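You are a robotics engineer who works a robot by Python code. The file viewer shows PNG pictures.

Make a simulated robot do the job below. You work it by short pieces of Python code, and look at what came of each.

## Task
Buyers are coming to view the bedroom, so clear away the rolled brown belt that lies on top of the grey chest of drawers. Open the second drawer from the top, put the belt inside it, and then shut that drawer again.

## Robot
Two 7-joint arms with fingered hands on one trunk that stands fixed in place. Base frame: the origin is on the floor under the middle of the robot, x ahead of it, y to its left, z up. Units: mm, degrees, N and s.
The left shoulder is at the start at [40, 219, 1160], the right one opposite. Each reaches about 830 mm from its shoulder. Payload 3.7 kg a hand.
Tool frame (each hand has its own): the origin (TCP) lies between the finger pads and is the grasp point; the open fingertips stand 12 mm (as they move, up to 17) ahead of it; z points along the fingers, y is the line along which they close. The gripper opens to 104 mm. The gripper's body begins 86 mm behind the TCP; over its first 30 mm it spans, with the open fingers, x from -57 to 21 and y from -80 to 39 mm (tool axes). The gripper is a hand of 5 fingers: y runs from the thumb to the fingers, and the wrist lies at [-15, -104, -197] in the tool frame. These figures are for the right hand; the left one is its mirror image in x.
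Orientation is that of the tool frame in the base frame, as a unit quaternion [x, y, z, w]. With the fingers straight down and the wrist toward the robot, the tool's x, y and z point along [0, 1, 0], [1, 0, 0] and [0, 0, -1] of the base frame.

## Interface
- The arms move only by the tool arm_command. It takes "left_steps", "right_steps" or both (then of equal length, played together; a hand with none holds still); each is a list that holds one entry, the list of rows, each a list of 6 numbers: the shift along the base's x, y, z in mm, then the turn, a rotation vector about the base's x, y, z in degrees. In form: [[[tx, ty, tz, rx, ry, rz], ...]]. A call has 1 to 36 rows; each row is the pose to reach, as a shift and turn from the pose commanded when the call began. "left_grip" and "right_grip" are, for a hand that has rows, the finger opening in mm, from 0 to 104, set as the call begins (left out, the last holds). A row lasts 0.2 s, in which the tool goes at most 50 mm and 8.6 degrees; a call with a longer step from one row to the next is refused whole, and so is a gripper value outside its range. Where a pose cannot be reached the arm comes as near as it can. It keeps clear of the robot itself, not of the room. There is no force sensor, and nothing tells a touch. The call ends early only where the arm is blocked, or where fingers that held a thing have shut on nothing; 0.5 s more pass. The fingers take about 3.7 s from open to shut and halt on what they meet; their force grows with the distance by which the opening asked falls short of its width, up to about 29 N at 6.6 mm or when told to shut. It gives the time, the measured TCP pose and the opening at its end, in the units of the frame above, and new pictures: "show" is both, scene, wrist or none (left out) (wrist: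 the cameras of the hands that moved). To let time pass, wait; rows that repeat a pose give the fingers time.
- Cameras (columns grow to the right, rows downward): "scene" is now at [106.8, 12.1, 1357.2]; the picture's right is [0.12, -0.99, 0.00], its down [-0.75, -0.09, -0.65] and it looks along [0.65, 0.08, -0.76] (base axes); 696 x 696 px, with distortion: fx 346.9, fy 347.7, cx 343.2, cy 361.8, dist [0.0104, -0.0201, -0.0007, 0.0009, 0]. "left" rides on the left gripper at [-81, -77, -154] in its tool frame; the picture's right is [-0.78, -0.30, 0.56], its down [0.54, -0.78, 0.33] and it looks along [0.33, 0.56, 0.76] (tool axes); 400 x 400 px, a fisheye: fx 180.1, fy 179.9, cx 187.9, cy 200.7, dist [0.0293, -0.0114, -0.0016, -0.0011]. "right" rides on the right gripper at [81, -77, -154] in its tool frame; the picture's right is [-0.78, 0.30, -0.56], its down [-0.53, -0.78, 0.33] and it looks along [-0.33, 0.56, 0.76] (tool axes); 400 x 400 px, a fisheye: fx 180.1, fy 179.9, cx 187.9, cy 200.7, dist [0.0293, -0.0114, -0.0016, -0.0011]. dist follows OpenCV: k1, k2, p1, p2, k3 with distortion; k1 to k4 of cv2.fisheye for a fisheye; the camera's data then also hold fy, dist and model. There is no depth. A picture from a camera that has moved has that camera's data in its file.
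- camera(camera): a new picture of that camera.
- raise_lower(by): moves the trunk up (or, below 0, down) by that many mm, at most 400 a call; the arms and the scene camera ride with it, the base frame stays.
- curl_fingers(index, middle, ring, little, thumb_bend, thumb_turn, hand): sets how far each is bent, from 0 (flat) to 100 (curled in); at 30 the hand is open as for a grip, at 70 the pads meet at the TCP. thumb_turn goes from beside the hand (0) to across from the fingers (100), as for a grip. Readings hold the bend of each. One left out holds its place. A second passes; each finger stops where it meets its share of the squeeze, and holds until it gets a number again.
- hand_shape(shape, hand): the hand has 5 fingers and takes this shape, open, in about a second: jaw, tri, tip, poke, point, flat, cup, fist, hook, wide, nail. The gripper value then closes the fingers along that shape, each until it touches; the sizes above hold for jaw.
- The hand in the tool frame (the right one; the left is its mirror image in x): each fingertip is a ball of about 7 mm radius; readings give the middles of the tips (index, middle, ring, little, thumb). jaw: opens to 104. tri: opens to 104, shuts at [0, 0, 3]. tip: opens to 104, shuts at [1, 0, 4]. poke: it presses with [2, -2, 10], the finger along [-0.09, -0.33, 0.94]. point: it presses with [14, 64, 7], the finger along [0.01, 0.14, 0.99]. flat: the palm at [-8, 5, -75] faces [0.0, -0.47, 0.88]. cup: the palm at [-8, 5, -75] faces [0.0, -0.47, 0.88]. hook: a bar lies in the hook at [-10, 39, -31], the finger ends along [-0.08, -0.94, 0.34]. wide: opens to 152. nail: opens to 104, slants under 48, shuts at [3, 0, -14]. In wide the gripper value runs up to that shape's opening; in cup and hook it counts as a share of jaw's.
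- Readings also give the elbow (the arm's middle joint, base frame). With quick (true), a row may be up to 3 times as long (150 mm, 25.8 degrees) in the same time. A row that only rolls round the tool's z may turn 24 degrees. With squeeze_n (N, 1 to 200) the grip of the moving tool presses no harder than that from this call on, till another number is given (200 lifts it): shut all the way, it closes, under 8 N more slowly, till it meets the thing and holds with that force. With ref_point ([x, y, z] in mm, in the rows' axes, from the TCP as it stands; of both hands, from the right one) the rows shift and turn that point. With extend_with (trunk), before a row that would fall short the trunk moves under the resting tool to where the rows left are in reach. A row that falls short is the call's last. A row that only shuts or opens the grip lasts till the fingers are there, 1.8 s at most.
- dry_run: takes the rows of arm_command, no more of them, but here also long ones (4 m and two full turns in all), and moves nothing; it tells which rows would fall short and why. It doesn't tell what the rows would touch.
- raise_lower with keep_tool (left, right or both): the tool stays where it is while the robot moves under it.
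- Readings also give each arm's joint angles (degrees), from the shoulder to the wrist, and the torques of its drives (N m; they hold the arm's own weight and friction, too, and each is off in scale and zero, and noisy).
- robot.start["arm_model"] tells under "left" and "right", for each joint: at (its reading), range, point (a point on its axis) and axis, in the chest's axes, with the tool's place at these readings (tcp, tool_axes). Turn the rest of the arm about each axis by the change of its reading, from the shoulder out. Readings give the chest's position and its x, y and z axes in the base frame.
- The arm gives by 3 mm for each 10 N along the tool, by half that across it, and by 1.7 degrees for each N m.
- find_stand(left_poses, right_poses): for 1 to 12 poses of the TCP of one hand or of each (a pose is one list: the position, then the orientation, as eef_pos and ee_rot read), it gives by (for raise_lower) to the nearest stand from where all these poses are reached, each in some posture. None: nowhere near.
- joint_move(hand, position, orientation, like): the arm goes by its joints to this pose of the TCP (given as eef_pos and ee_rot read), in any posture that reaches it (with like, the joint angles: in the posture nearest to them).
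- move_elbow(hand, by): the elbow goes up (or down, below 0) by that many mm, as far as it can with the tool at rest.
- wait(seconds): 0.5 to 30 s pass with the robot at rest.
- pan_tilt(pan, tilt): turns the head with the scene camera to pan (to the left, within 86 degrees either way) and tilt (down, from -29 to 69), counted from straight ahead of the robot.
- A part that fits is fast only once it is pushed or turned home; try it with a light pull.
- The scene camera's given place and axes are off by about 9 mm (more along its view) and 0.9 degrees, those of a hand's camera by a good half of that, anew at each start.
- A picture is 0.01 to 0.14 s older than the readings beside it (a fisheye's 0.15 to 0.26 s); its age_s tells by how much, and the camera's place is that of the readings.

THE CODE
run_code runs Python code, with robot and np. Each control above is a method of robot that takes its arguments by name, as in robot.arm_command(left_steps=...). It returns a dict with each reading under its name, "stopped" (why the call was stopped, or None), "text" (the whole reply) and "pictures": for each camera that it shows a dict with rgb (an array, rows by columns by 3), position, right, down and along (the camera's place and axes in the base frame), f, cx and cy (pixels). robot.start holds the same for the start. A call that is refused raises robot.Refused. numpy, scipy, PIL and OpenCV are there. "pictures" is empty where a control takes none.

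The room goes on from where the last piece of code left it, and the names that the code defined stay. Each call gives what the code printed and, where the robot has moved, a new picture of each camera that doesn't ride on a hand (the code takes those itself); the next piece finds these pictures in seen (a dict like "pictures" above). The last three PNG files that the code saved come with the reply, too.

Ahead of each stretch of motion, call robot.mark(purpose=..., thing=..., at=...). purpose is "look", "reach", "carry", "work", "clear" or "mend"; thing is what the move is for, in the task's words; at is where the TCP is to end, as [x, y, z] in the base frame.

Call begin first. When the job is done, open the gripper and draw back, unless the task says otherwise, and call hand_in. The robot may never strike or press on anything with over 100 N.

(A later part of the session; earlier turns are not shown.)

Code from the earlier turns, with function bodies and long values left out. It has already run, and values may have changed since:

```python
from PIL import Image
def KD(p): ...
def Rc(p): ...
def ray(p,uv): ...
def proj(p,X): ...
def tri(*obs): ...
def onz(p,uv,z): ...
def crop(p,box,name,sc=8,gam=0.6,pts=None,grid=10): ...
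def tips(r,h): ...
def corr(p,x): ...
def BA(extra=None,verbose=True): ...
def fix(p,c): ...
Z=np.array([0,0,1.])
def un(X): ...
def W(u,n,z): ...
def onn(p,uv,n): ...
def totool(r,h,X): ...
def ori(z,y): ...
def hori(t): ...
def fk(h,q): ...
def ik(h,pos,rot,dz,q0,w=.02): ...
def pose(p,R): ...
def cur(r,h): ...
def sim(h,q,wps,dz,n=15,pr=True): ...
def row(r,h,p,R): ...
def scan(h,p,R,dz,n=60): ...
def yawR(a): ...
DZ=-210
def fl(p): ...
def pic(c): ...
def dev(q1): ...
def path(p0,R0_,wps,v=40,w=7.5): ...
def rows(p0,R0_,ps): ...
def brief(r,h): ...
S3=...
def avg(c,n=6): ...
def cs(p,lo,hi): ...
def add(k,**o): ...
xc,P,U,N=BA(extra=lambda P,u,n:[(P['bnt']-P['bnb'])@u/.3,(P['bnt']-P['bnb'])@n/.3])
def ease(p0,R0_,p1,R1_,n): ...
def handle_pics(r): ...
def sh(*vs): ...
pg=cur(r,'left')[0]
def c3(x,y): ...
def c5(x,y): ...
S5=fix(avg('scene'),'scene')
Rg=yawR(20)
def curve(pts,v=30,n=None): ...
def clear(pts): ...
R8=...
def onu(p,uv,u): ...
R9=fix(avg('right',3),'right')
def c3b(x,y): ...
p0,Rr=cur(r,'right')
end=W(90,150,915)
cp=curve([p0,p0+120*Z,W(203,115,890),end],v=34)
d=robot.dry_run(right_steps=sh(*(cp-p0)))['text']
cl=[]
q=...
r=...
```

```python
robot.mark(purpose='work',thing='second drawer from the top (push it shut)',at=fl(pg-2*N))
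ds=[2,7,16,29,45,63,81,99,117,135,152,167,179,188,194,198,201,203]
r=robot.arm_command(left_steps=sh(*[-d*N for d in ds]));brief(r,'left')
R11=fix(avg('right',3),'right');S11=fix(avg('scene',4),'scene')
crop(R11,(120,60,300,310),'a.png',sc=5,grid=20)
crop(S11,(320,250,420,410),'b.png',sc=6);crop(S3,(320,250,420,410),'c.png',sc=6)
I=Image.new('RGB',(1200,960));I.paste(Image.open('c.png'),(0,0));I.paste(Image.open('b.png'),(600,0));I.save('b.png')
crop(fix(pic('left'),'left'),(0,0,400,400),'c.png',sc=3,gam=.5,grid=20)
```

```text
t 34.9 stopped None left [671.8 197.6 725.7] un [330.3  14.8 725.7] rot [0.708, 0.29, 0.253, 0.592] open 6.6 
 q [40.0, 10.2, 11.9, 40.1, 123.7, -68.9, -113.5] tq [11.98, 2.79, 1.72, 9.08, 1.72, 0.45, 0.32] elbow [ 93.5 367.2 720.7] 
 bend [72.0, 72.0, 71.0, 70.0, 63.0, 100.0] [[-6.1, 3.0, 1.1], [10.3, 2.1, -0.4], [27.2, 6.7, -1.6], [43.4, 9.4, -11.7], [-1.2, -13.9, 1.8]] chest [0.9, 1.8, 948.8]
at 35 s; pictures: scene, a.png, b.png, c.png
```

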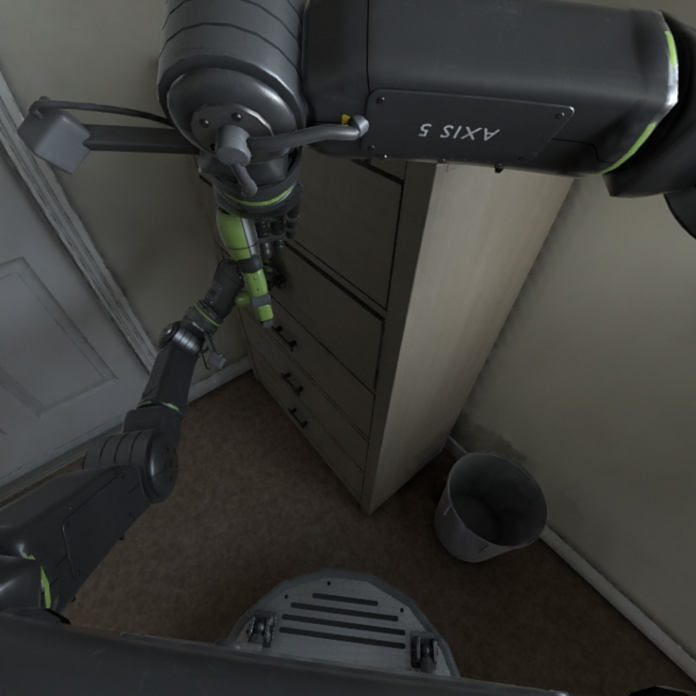

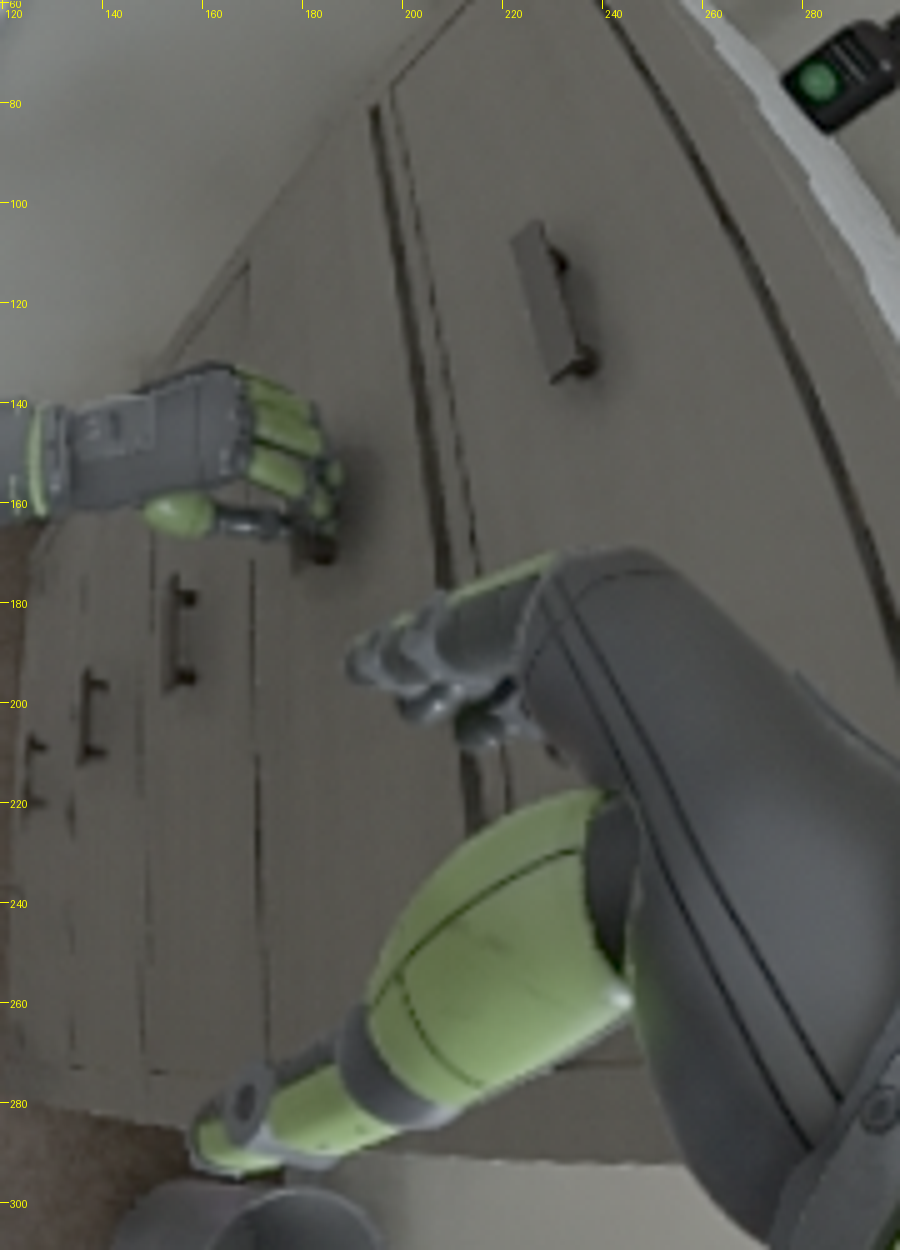

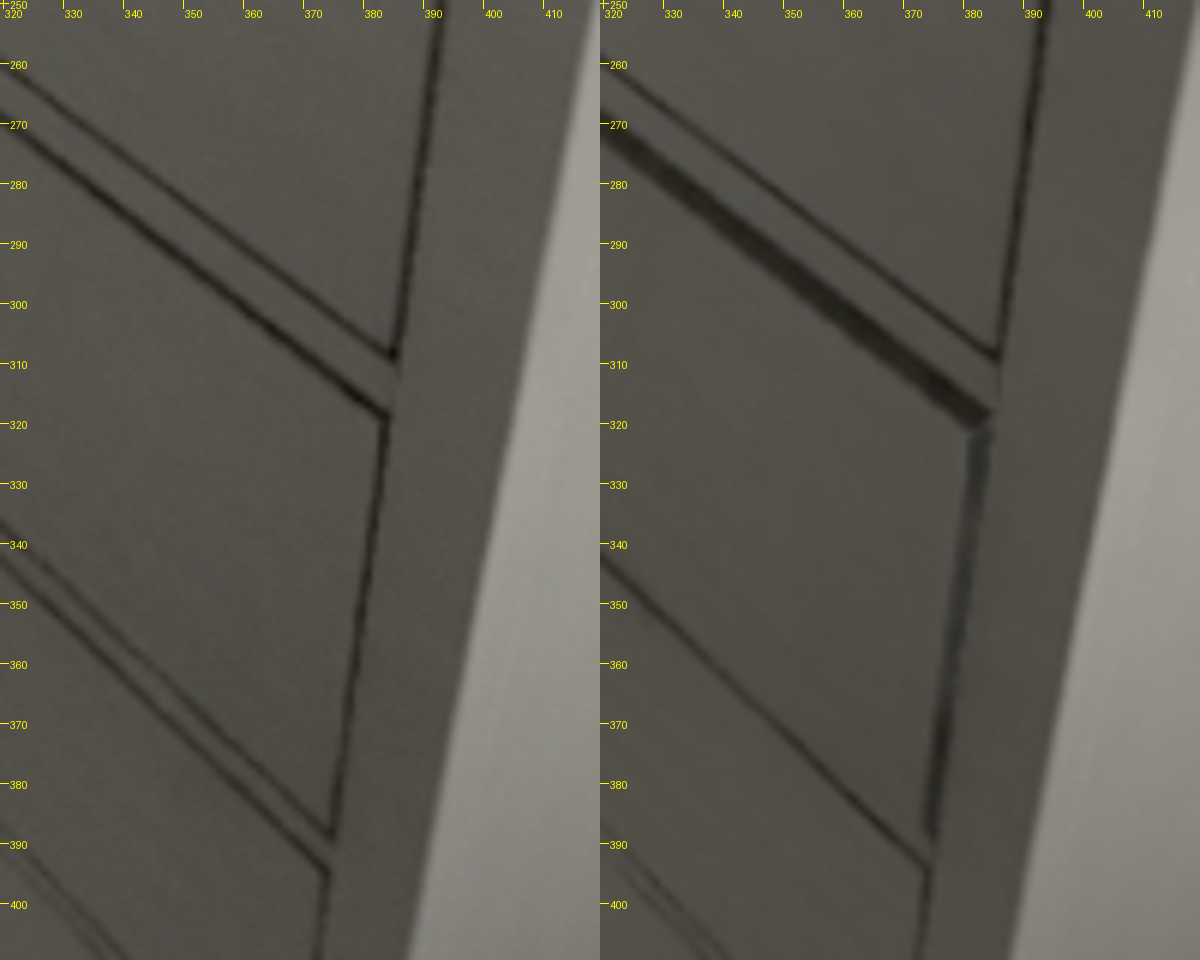

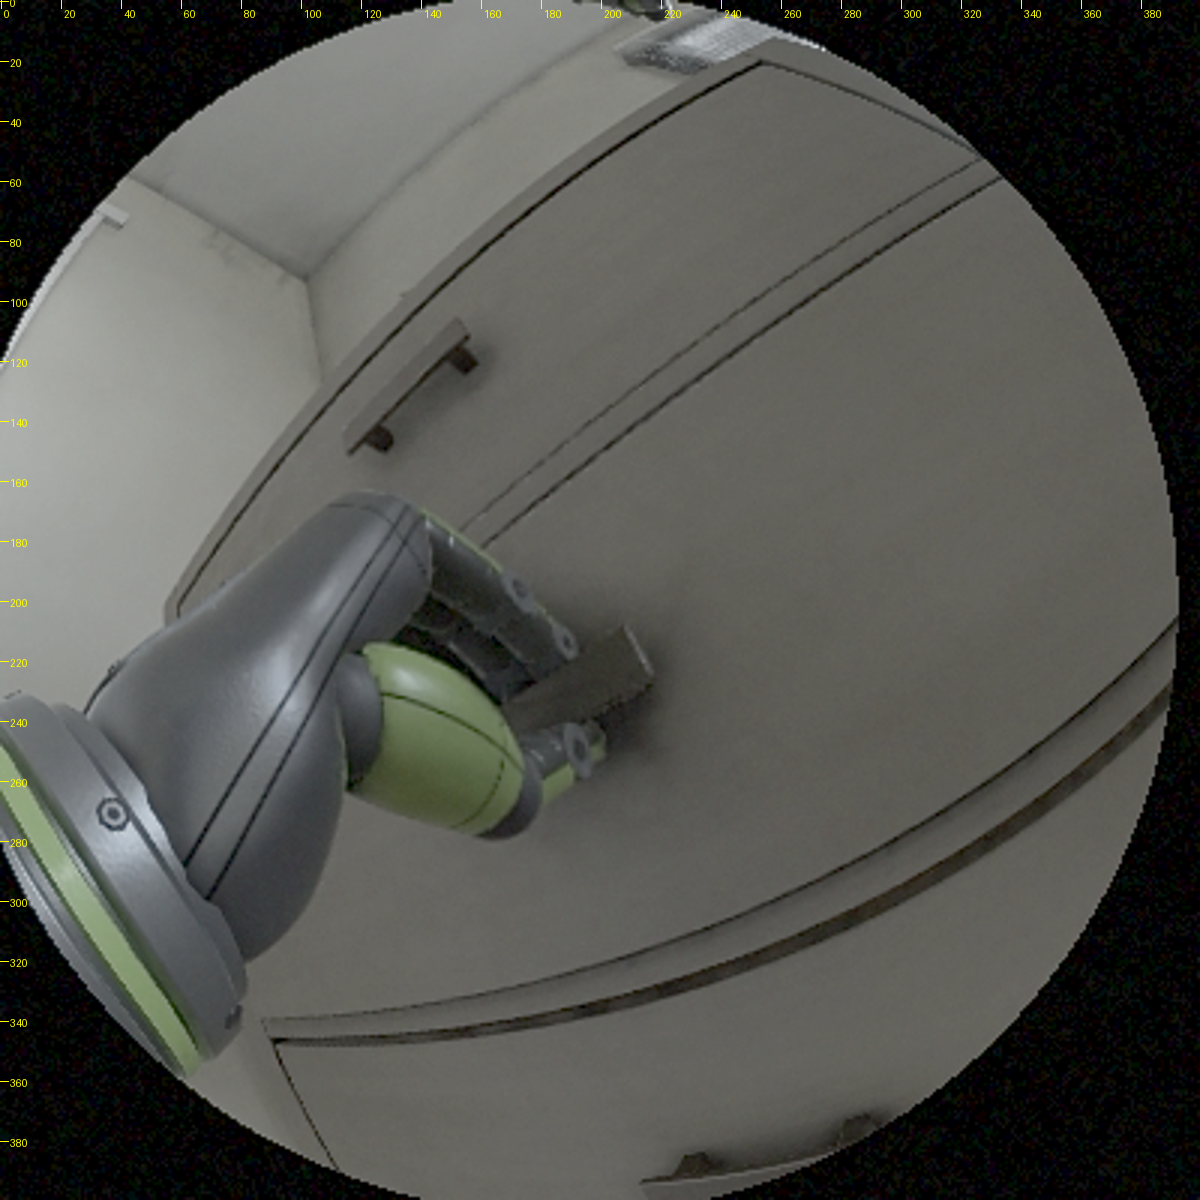

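```python
print(un(onu(S11,(381,321.5),38)),un(onu(fix(S3,'scene'),(382.7,320),38)))
r=robot.arm_command(left_steps=sh(-3*N,-5.5*N));brief(r,'left')
def cmp():
    S11=fix(avg('scene',4),'scene')
    crop(S11,(320,250,420,410),'b.png',sc=6);A=Image.open('b.png').copy();crop(S3,(320,250,420,410),'b.png',sc=6)
    I=Image.new('RGB',(1200,960));I.paste(Image.open('b.png'),(0,0));I.paste(A,(600,0));I.save('b.png')
    crop(fix(avg('right',3),'right'),(120,60,300,310),'a.png',sc=5,grid=20)
cmp()
```

```text
[ 38.    4.9 806.3] [ 38.    0.7 807. ]
t 35.6 stopped None left [675.3 193.6 727.1] un [329.9   9.5 727.1] rot [0.708, 0.291, 0.253, 0.592] open 6.6 
 q [41.0, 9.9, 11.8, 38.7, 123.6, -68.9, -114.2] tq [12.64, 2.54, 1.49, 9.73, 1.95, 0.68, 0.36] elbow [ 96.3 364.4 727.1] 
 bend [72.0, 72.0, 71.0, 70.0, 63.0, 100.0] [[-6.1, 3.0, 1.1], [10.3, 2.1, -0.4], [27.2, 6.7, -1.6], [43.4, 9.4, -11.7], [-1.2, -13.9, 1.8]] chest [0.9, 1.8, 948.8]
at 36 s; pictures: scene, b.png, a.png
```

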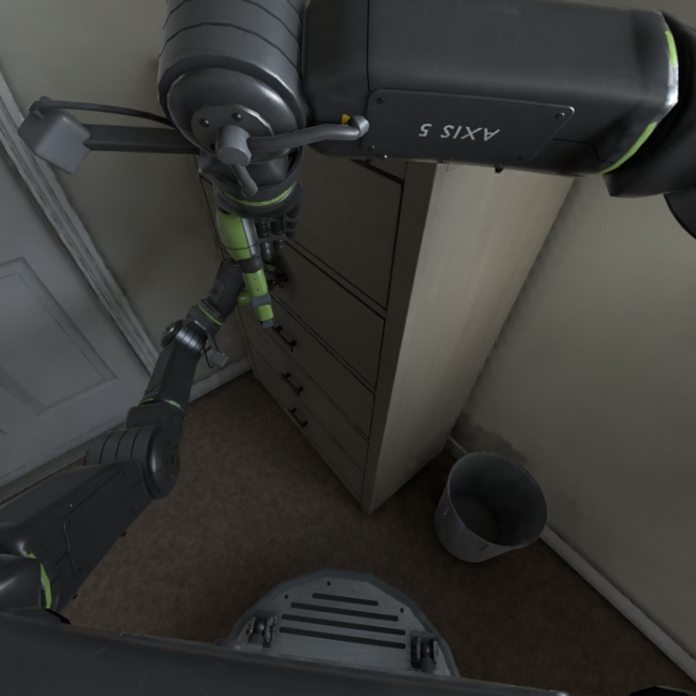

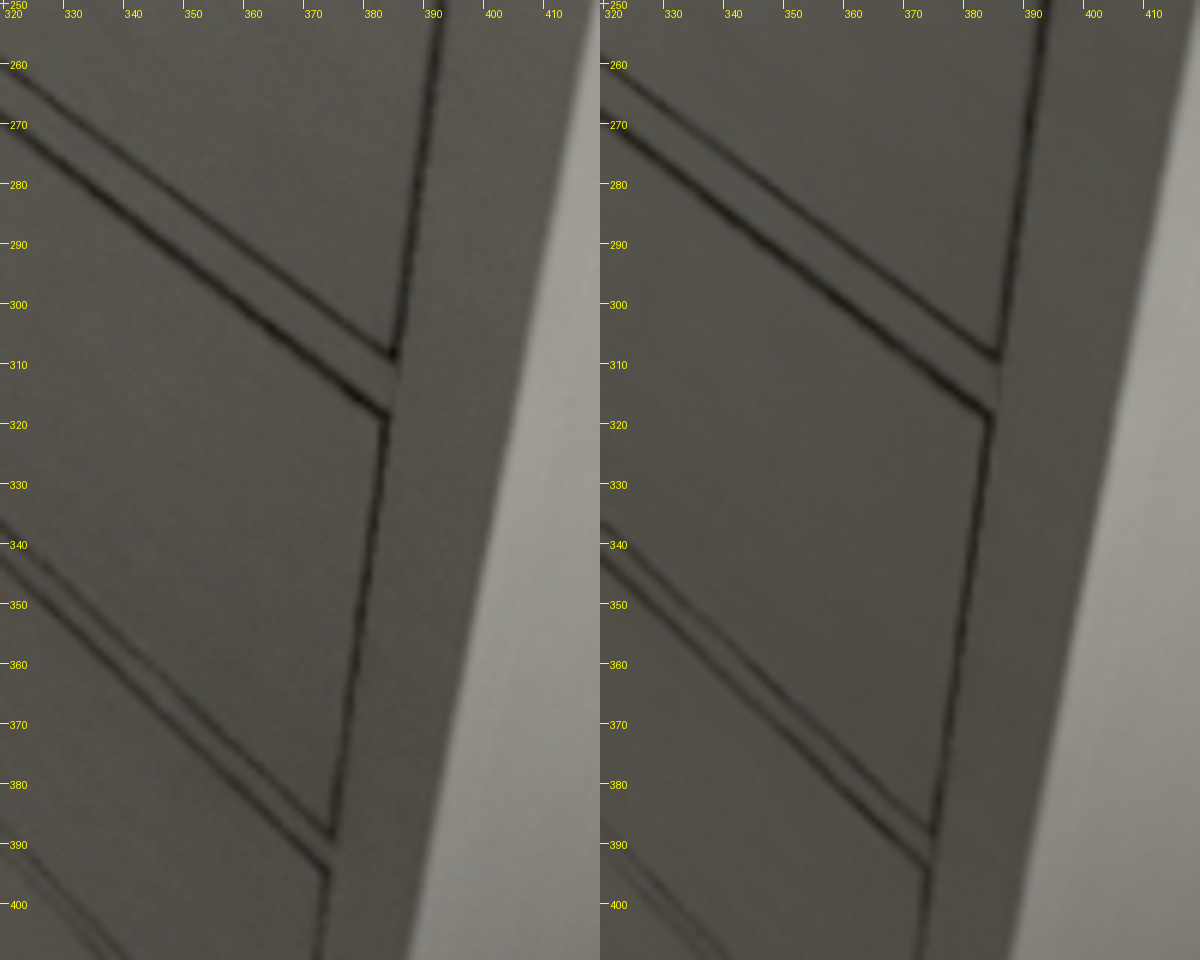

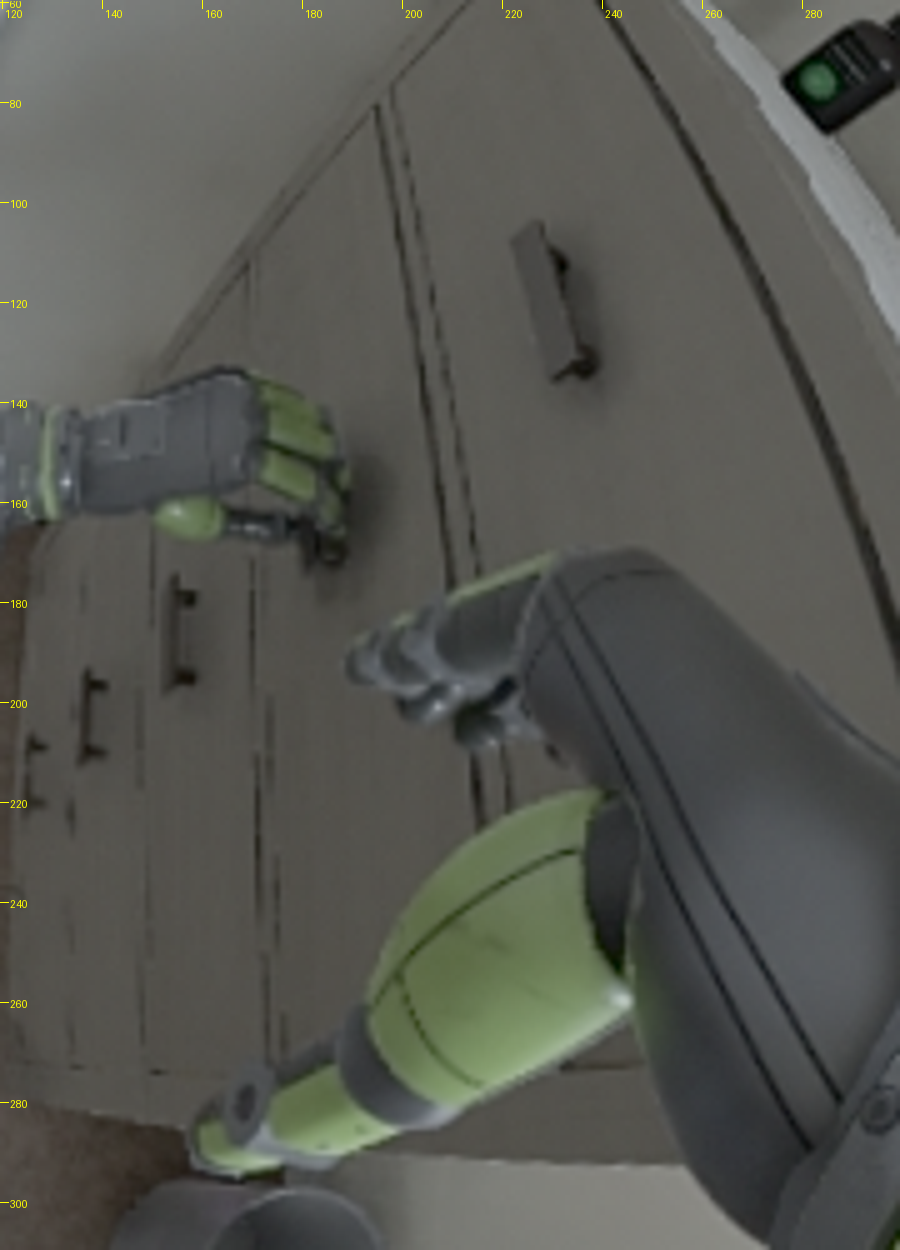

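```python
robot.mark(purpose='clear',thing='handle of the second drawer from the top',at=fl(W(330,165,735)))
r=robot.arm_command(left_steps=sh(*[d*N for d in(0,.3,1,2,3,4,5,6,7)]),left_grip=50);brief(r,'left')
ft=np.array(r['left_fingertips'])
if ft[:4,1].min()>20 and ft[4,1]<-20:
    r=robot.arm_command(left_steps=sh(*[d*N+max(0,d-30)*.07*Z for d in(5,14,28,48,70,92,112,128,140,146,149)]),left_grip=104);brief(r,'left')
cmp()
crop(fix(pic('right'),'right'),(0,0,400,400),'a.png',sc=3,grid=20)
crop(fix(pic('left'),'left'),(0,0,400,400),'c.png',sc=3,grid=20)
```

```text
t 38.9 stopped None left [672.3 199.7 731.7] un [332.1  15.9 731.7] rot [0.701, 0.296, 0.251, 0.598] open 51.9 
 q [40.2, 10.1, 12.5, 40.4, 124.0, -68.6, -112.6] tq [8.82, 0.39, -0.74, 7.05, -0.12, 0.01, -0.06] elbow [ 97.3 367.5 726. ] 
 bend [49.0, 51.0, 51.0, 51.0, 51.0, 100.0] [[-5.9, 33.7, 4.1], [11.8, 32.1, 3.6], [26.5, 32.9, -0.5], [43.1, 34.6, -11.4], [1.0, -33.5, 3.2]] chest [0.5, 2.2, 948.8]
t 41.8 stopped None left [567.4 301.3 735.9] un [330.8 161.9 735.9] rot [0.706, 0.297, 0.249, 0.593] open 96.5 
 q [20.0, 20.5, 18.3, 65.8, 130.0, -70.4, -98.5] tq [6.76, 7.68, 1.38, 7.92, 0.79, -0.12, 0.01] elbow [ 68.4 477.4 679.9] 
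 bend [31.0, 30.0, 30.0, 30.0, 34.0, 97.0] [[-6.0, 57.7, 2.6], [11.3, 59.8, 3.7], [28.2, 59.4, -0.2], [42.9, 56.4, -18.7], [0.5, -59.6, 1.0]] chest [0.5, 2.2, 949.3]
at 48 s; pictures: scene, b.png, a.png, c.png
```

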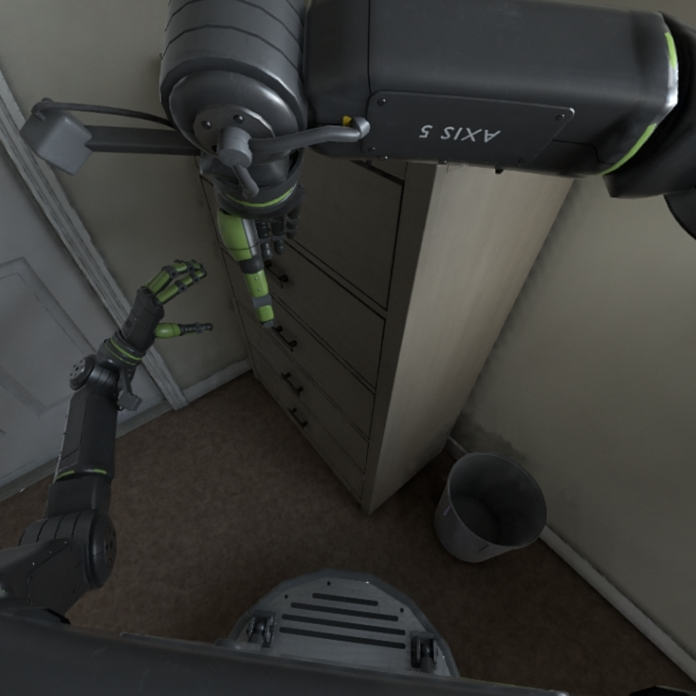

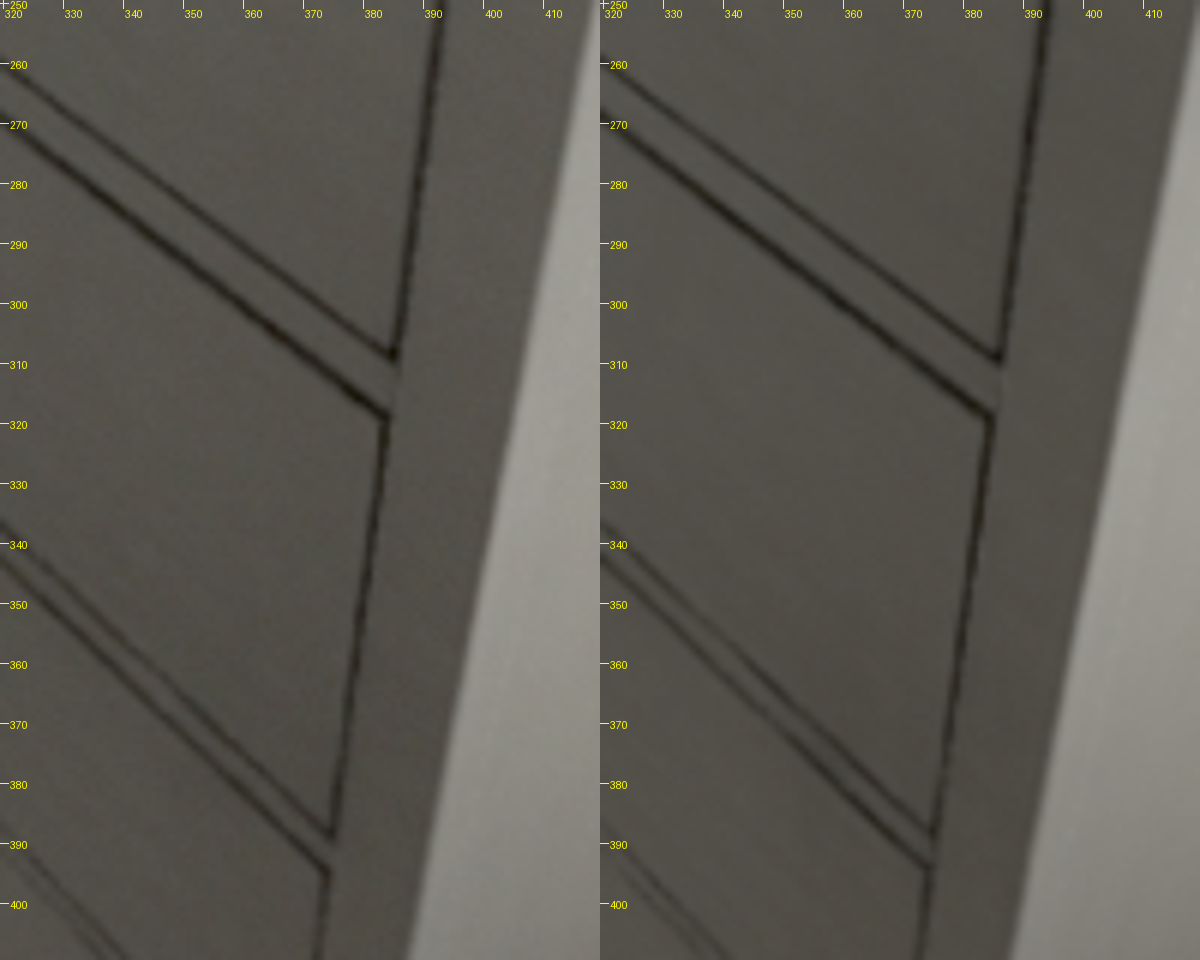

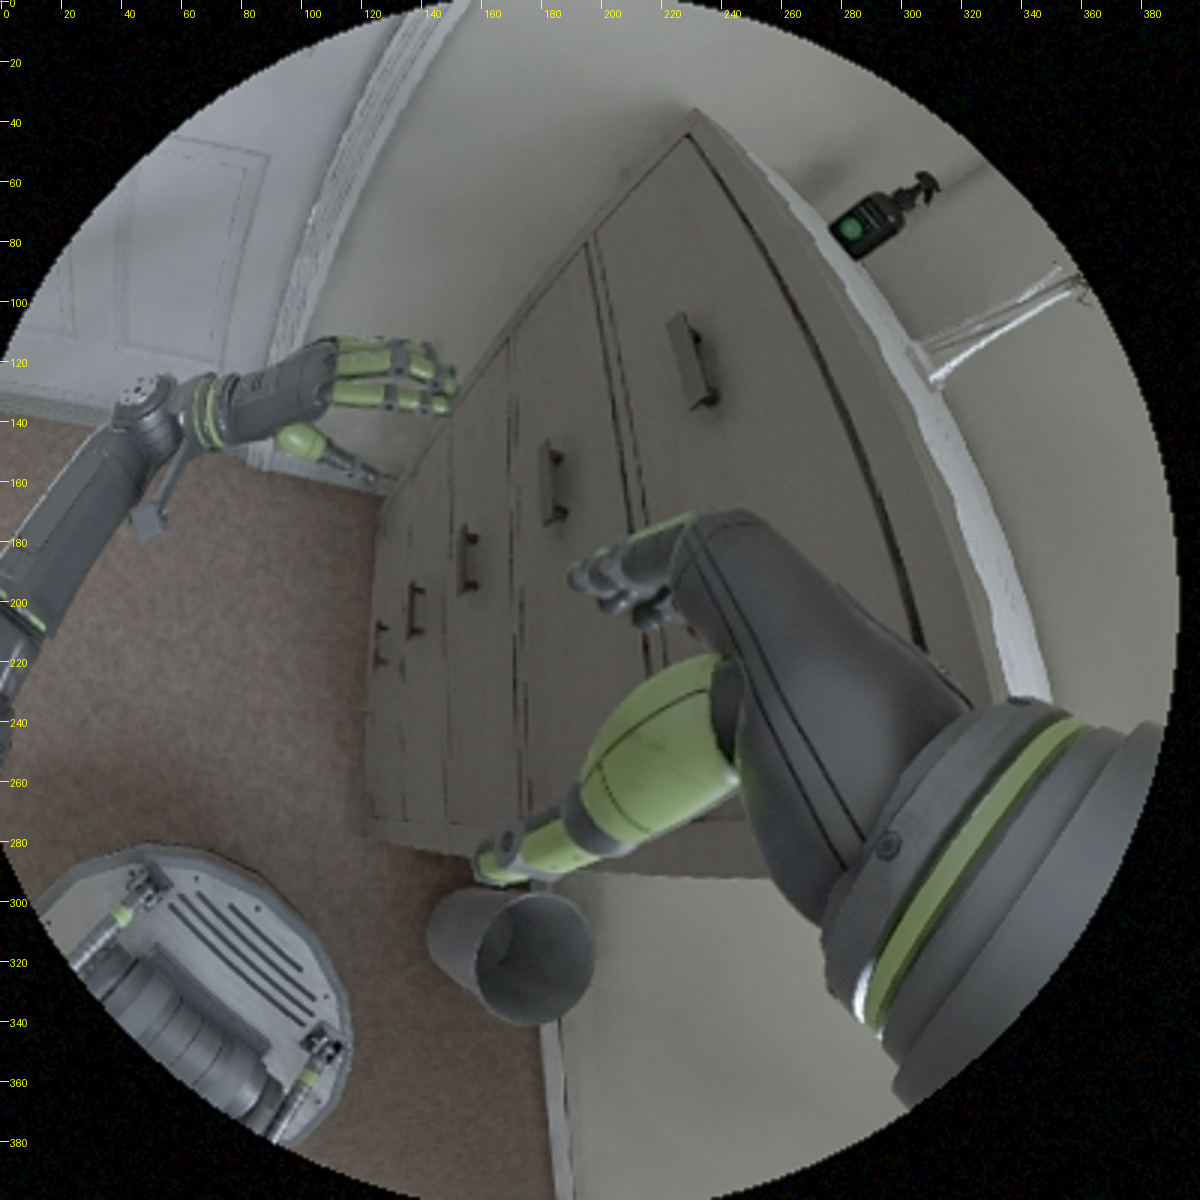

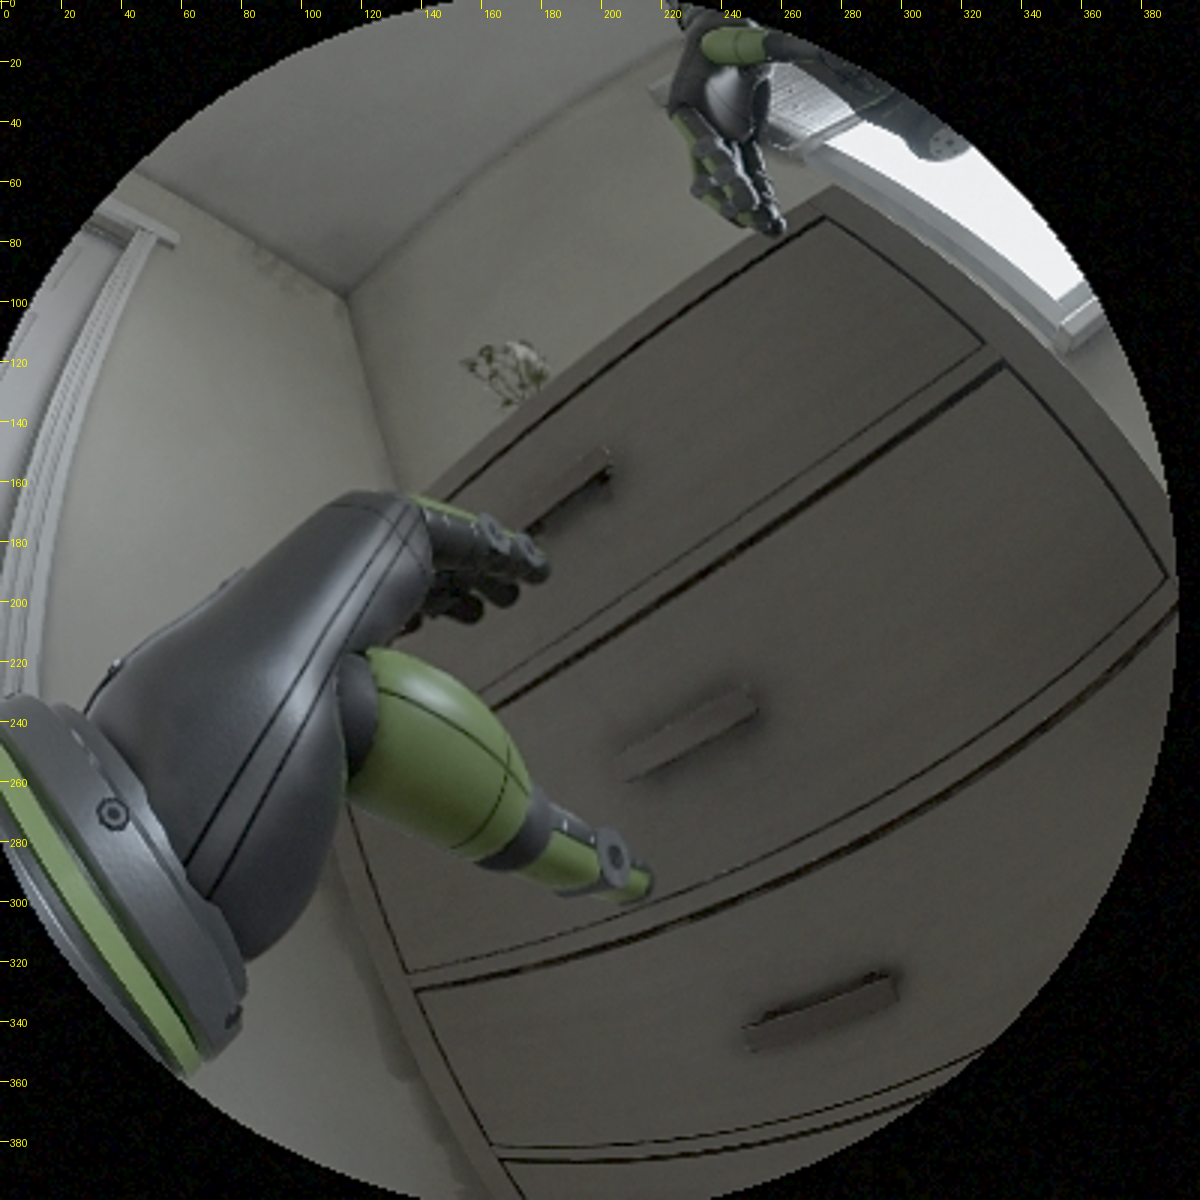

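Request:
hand_in()

```text
Handed in.
```

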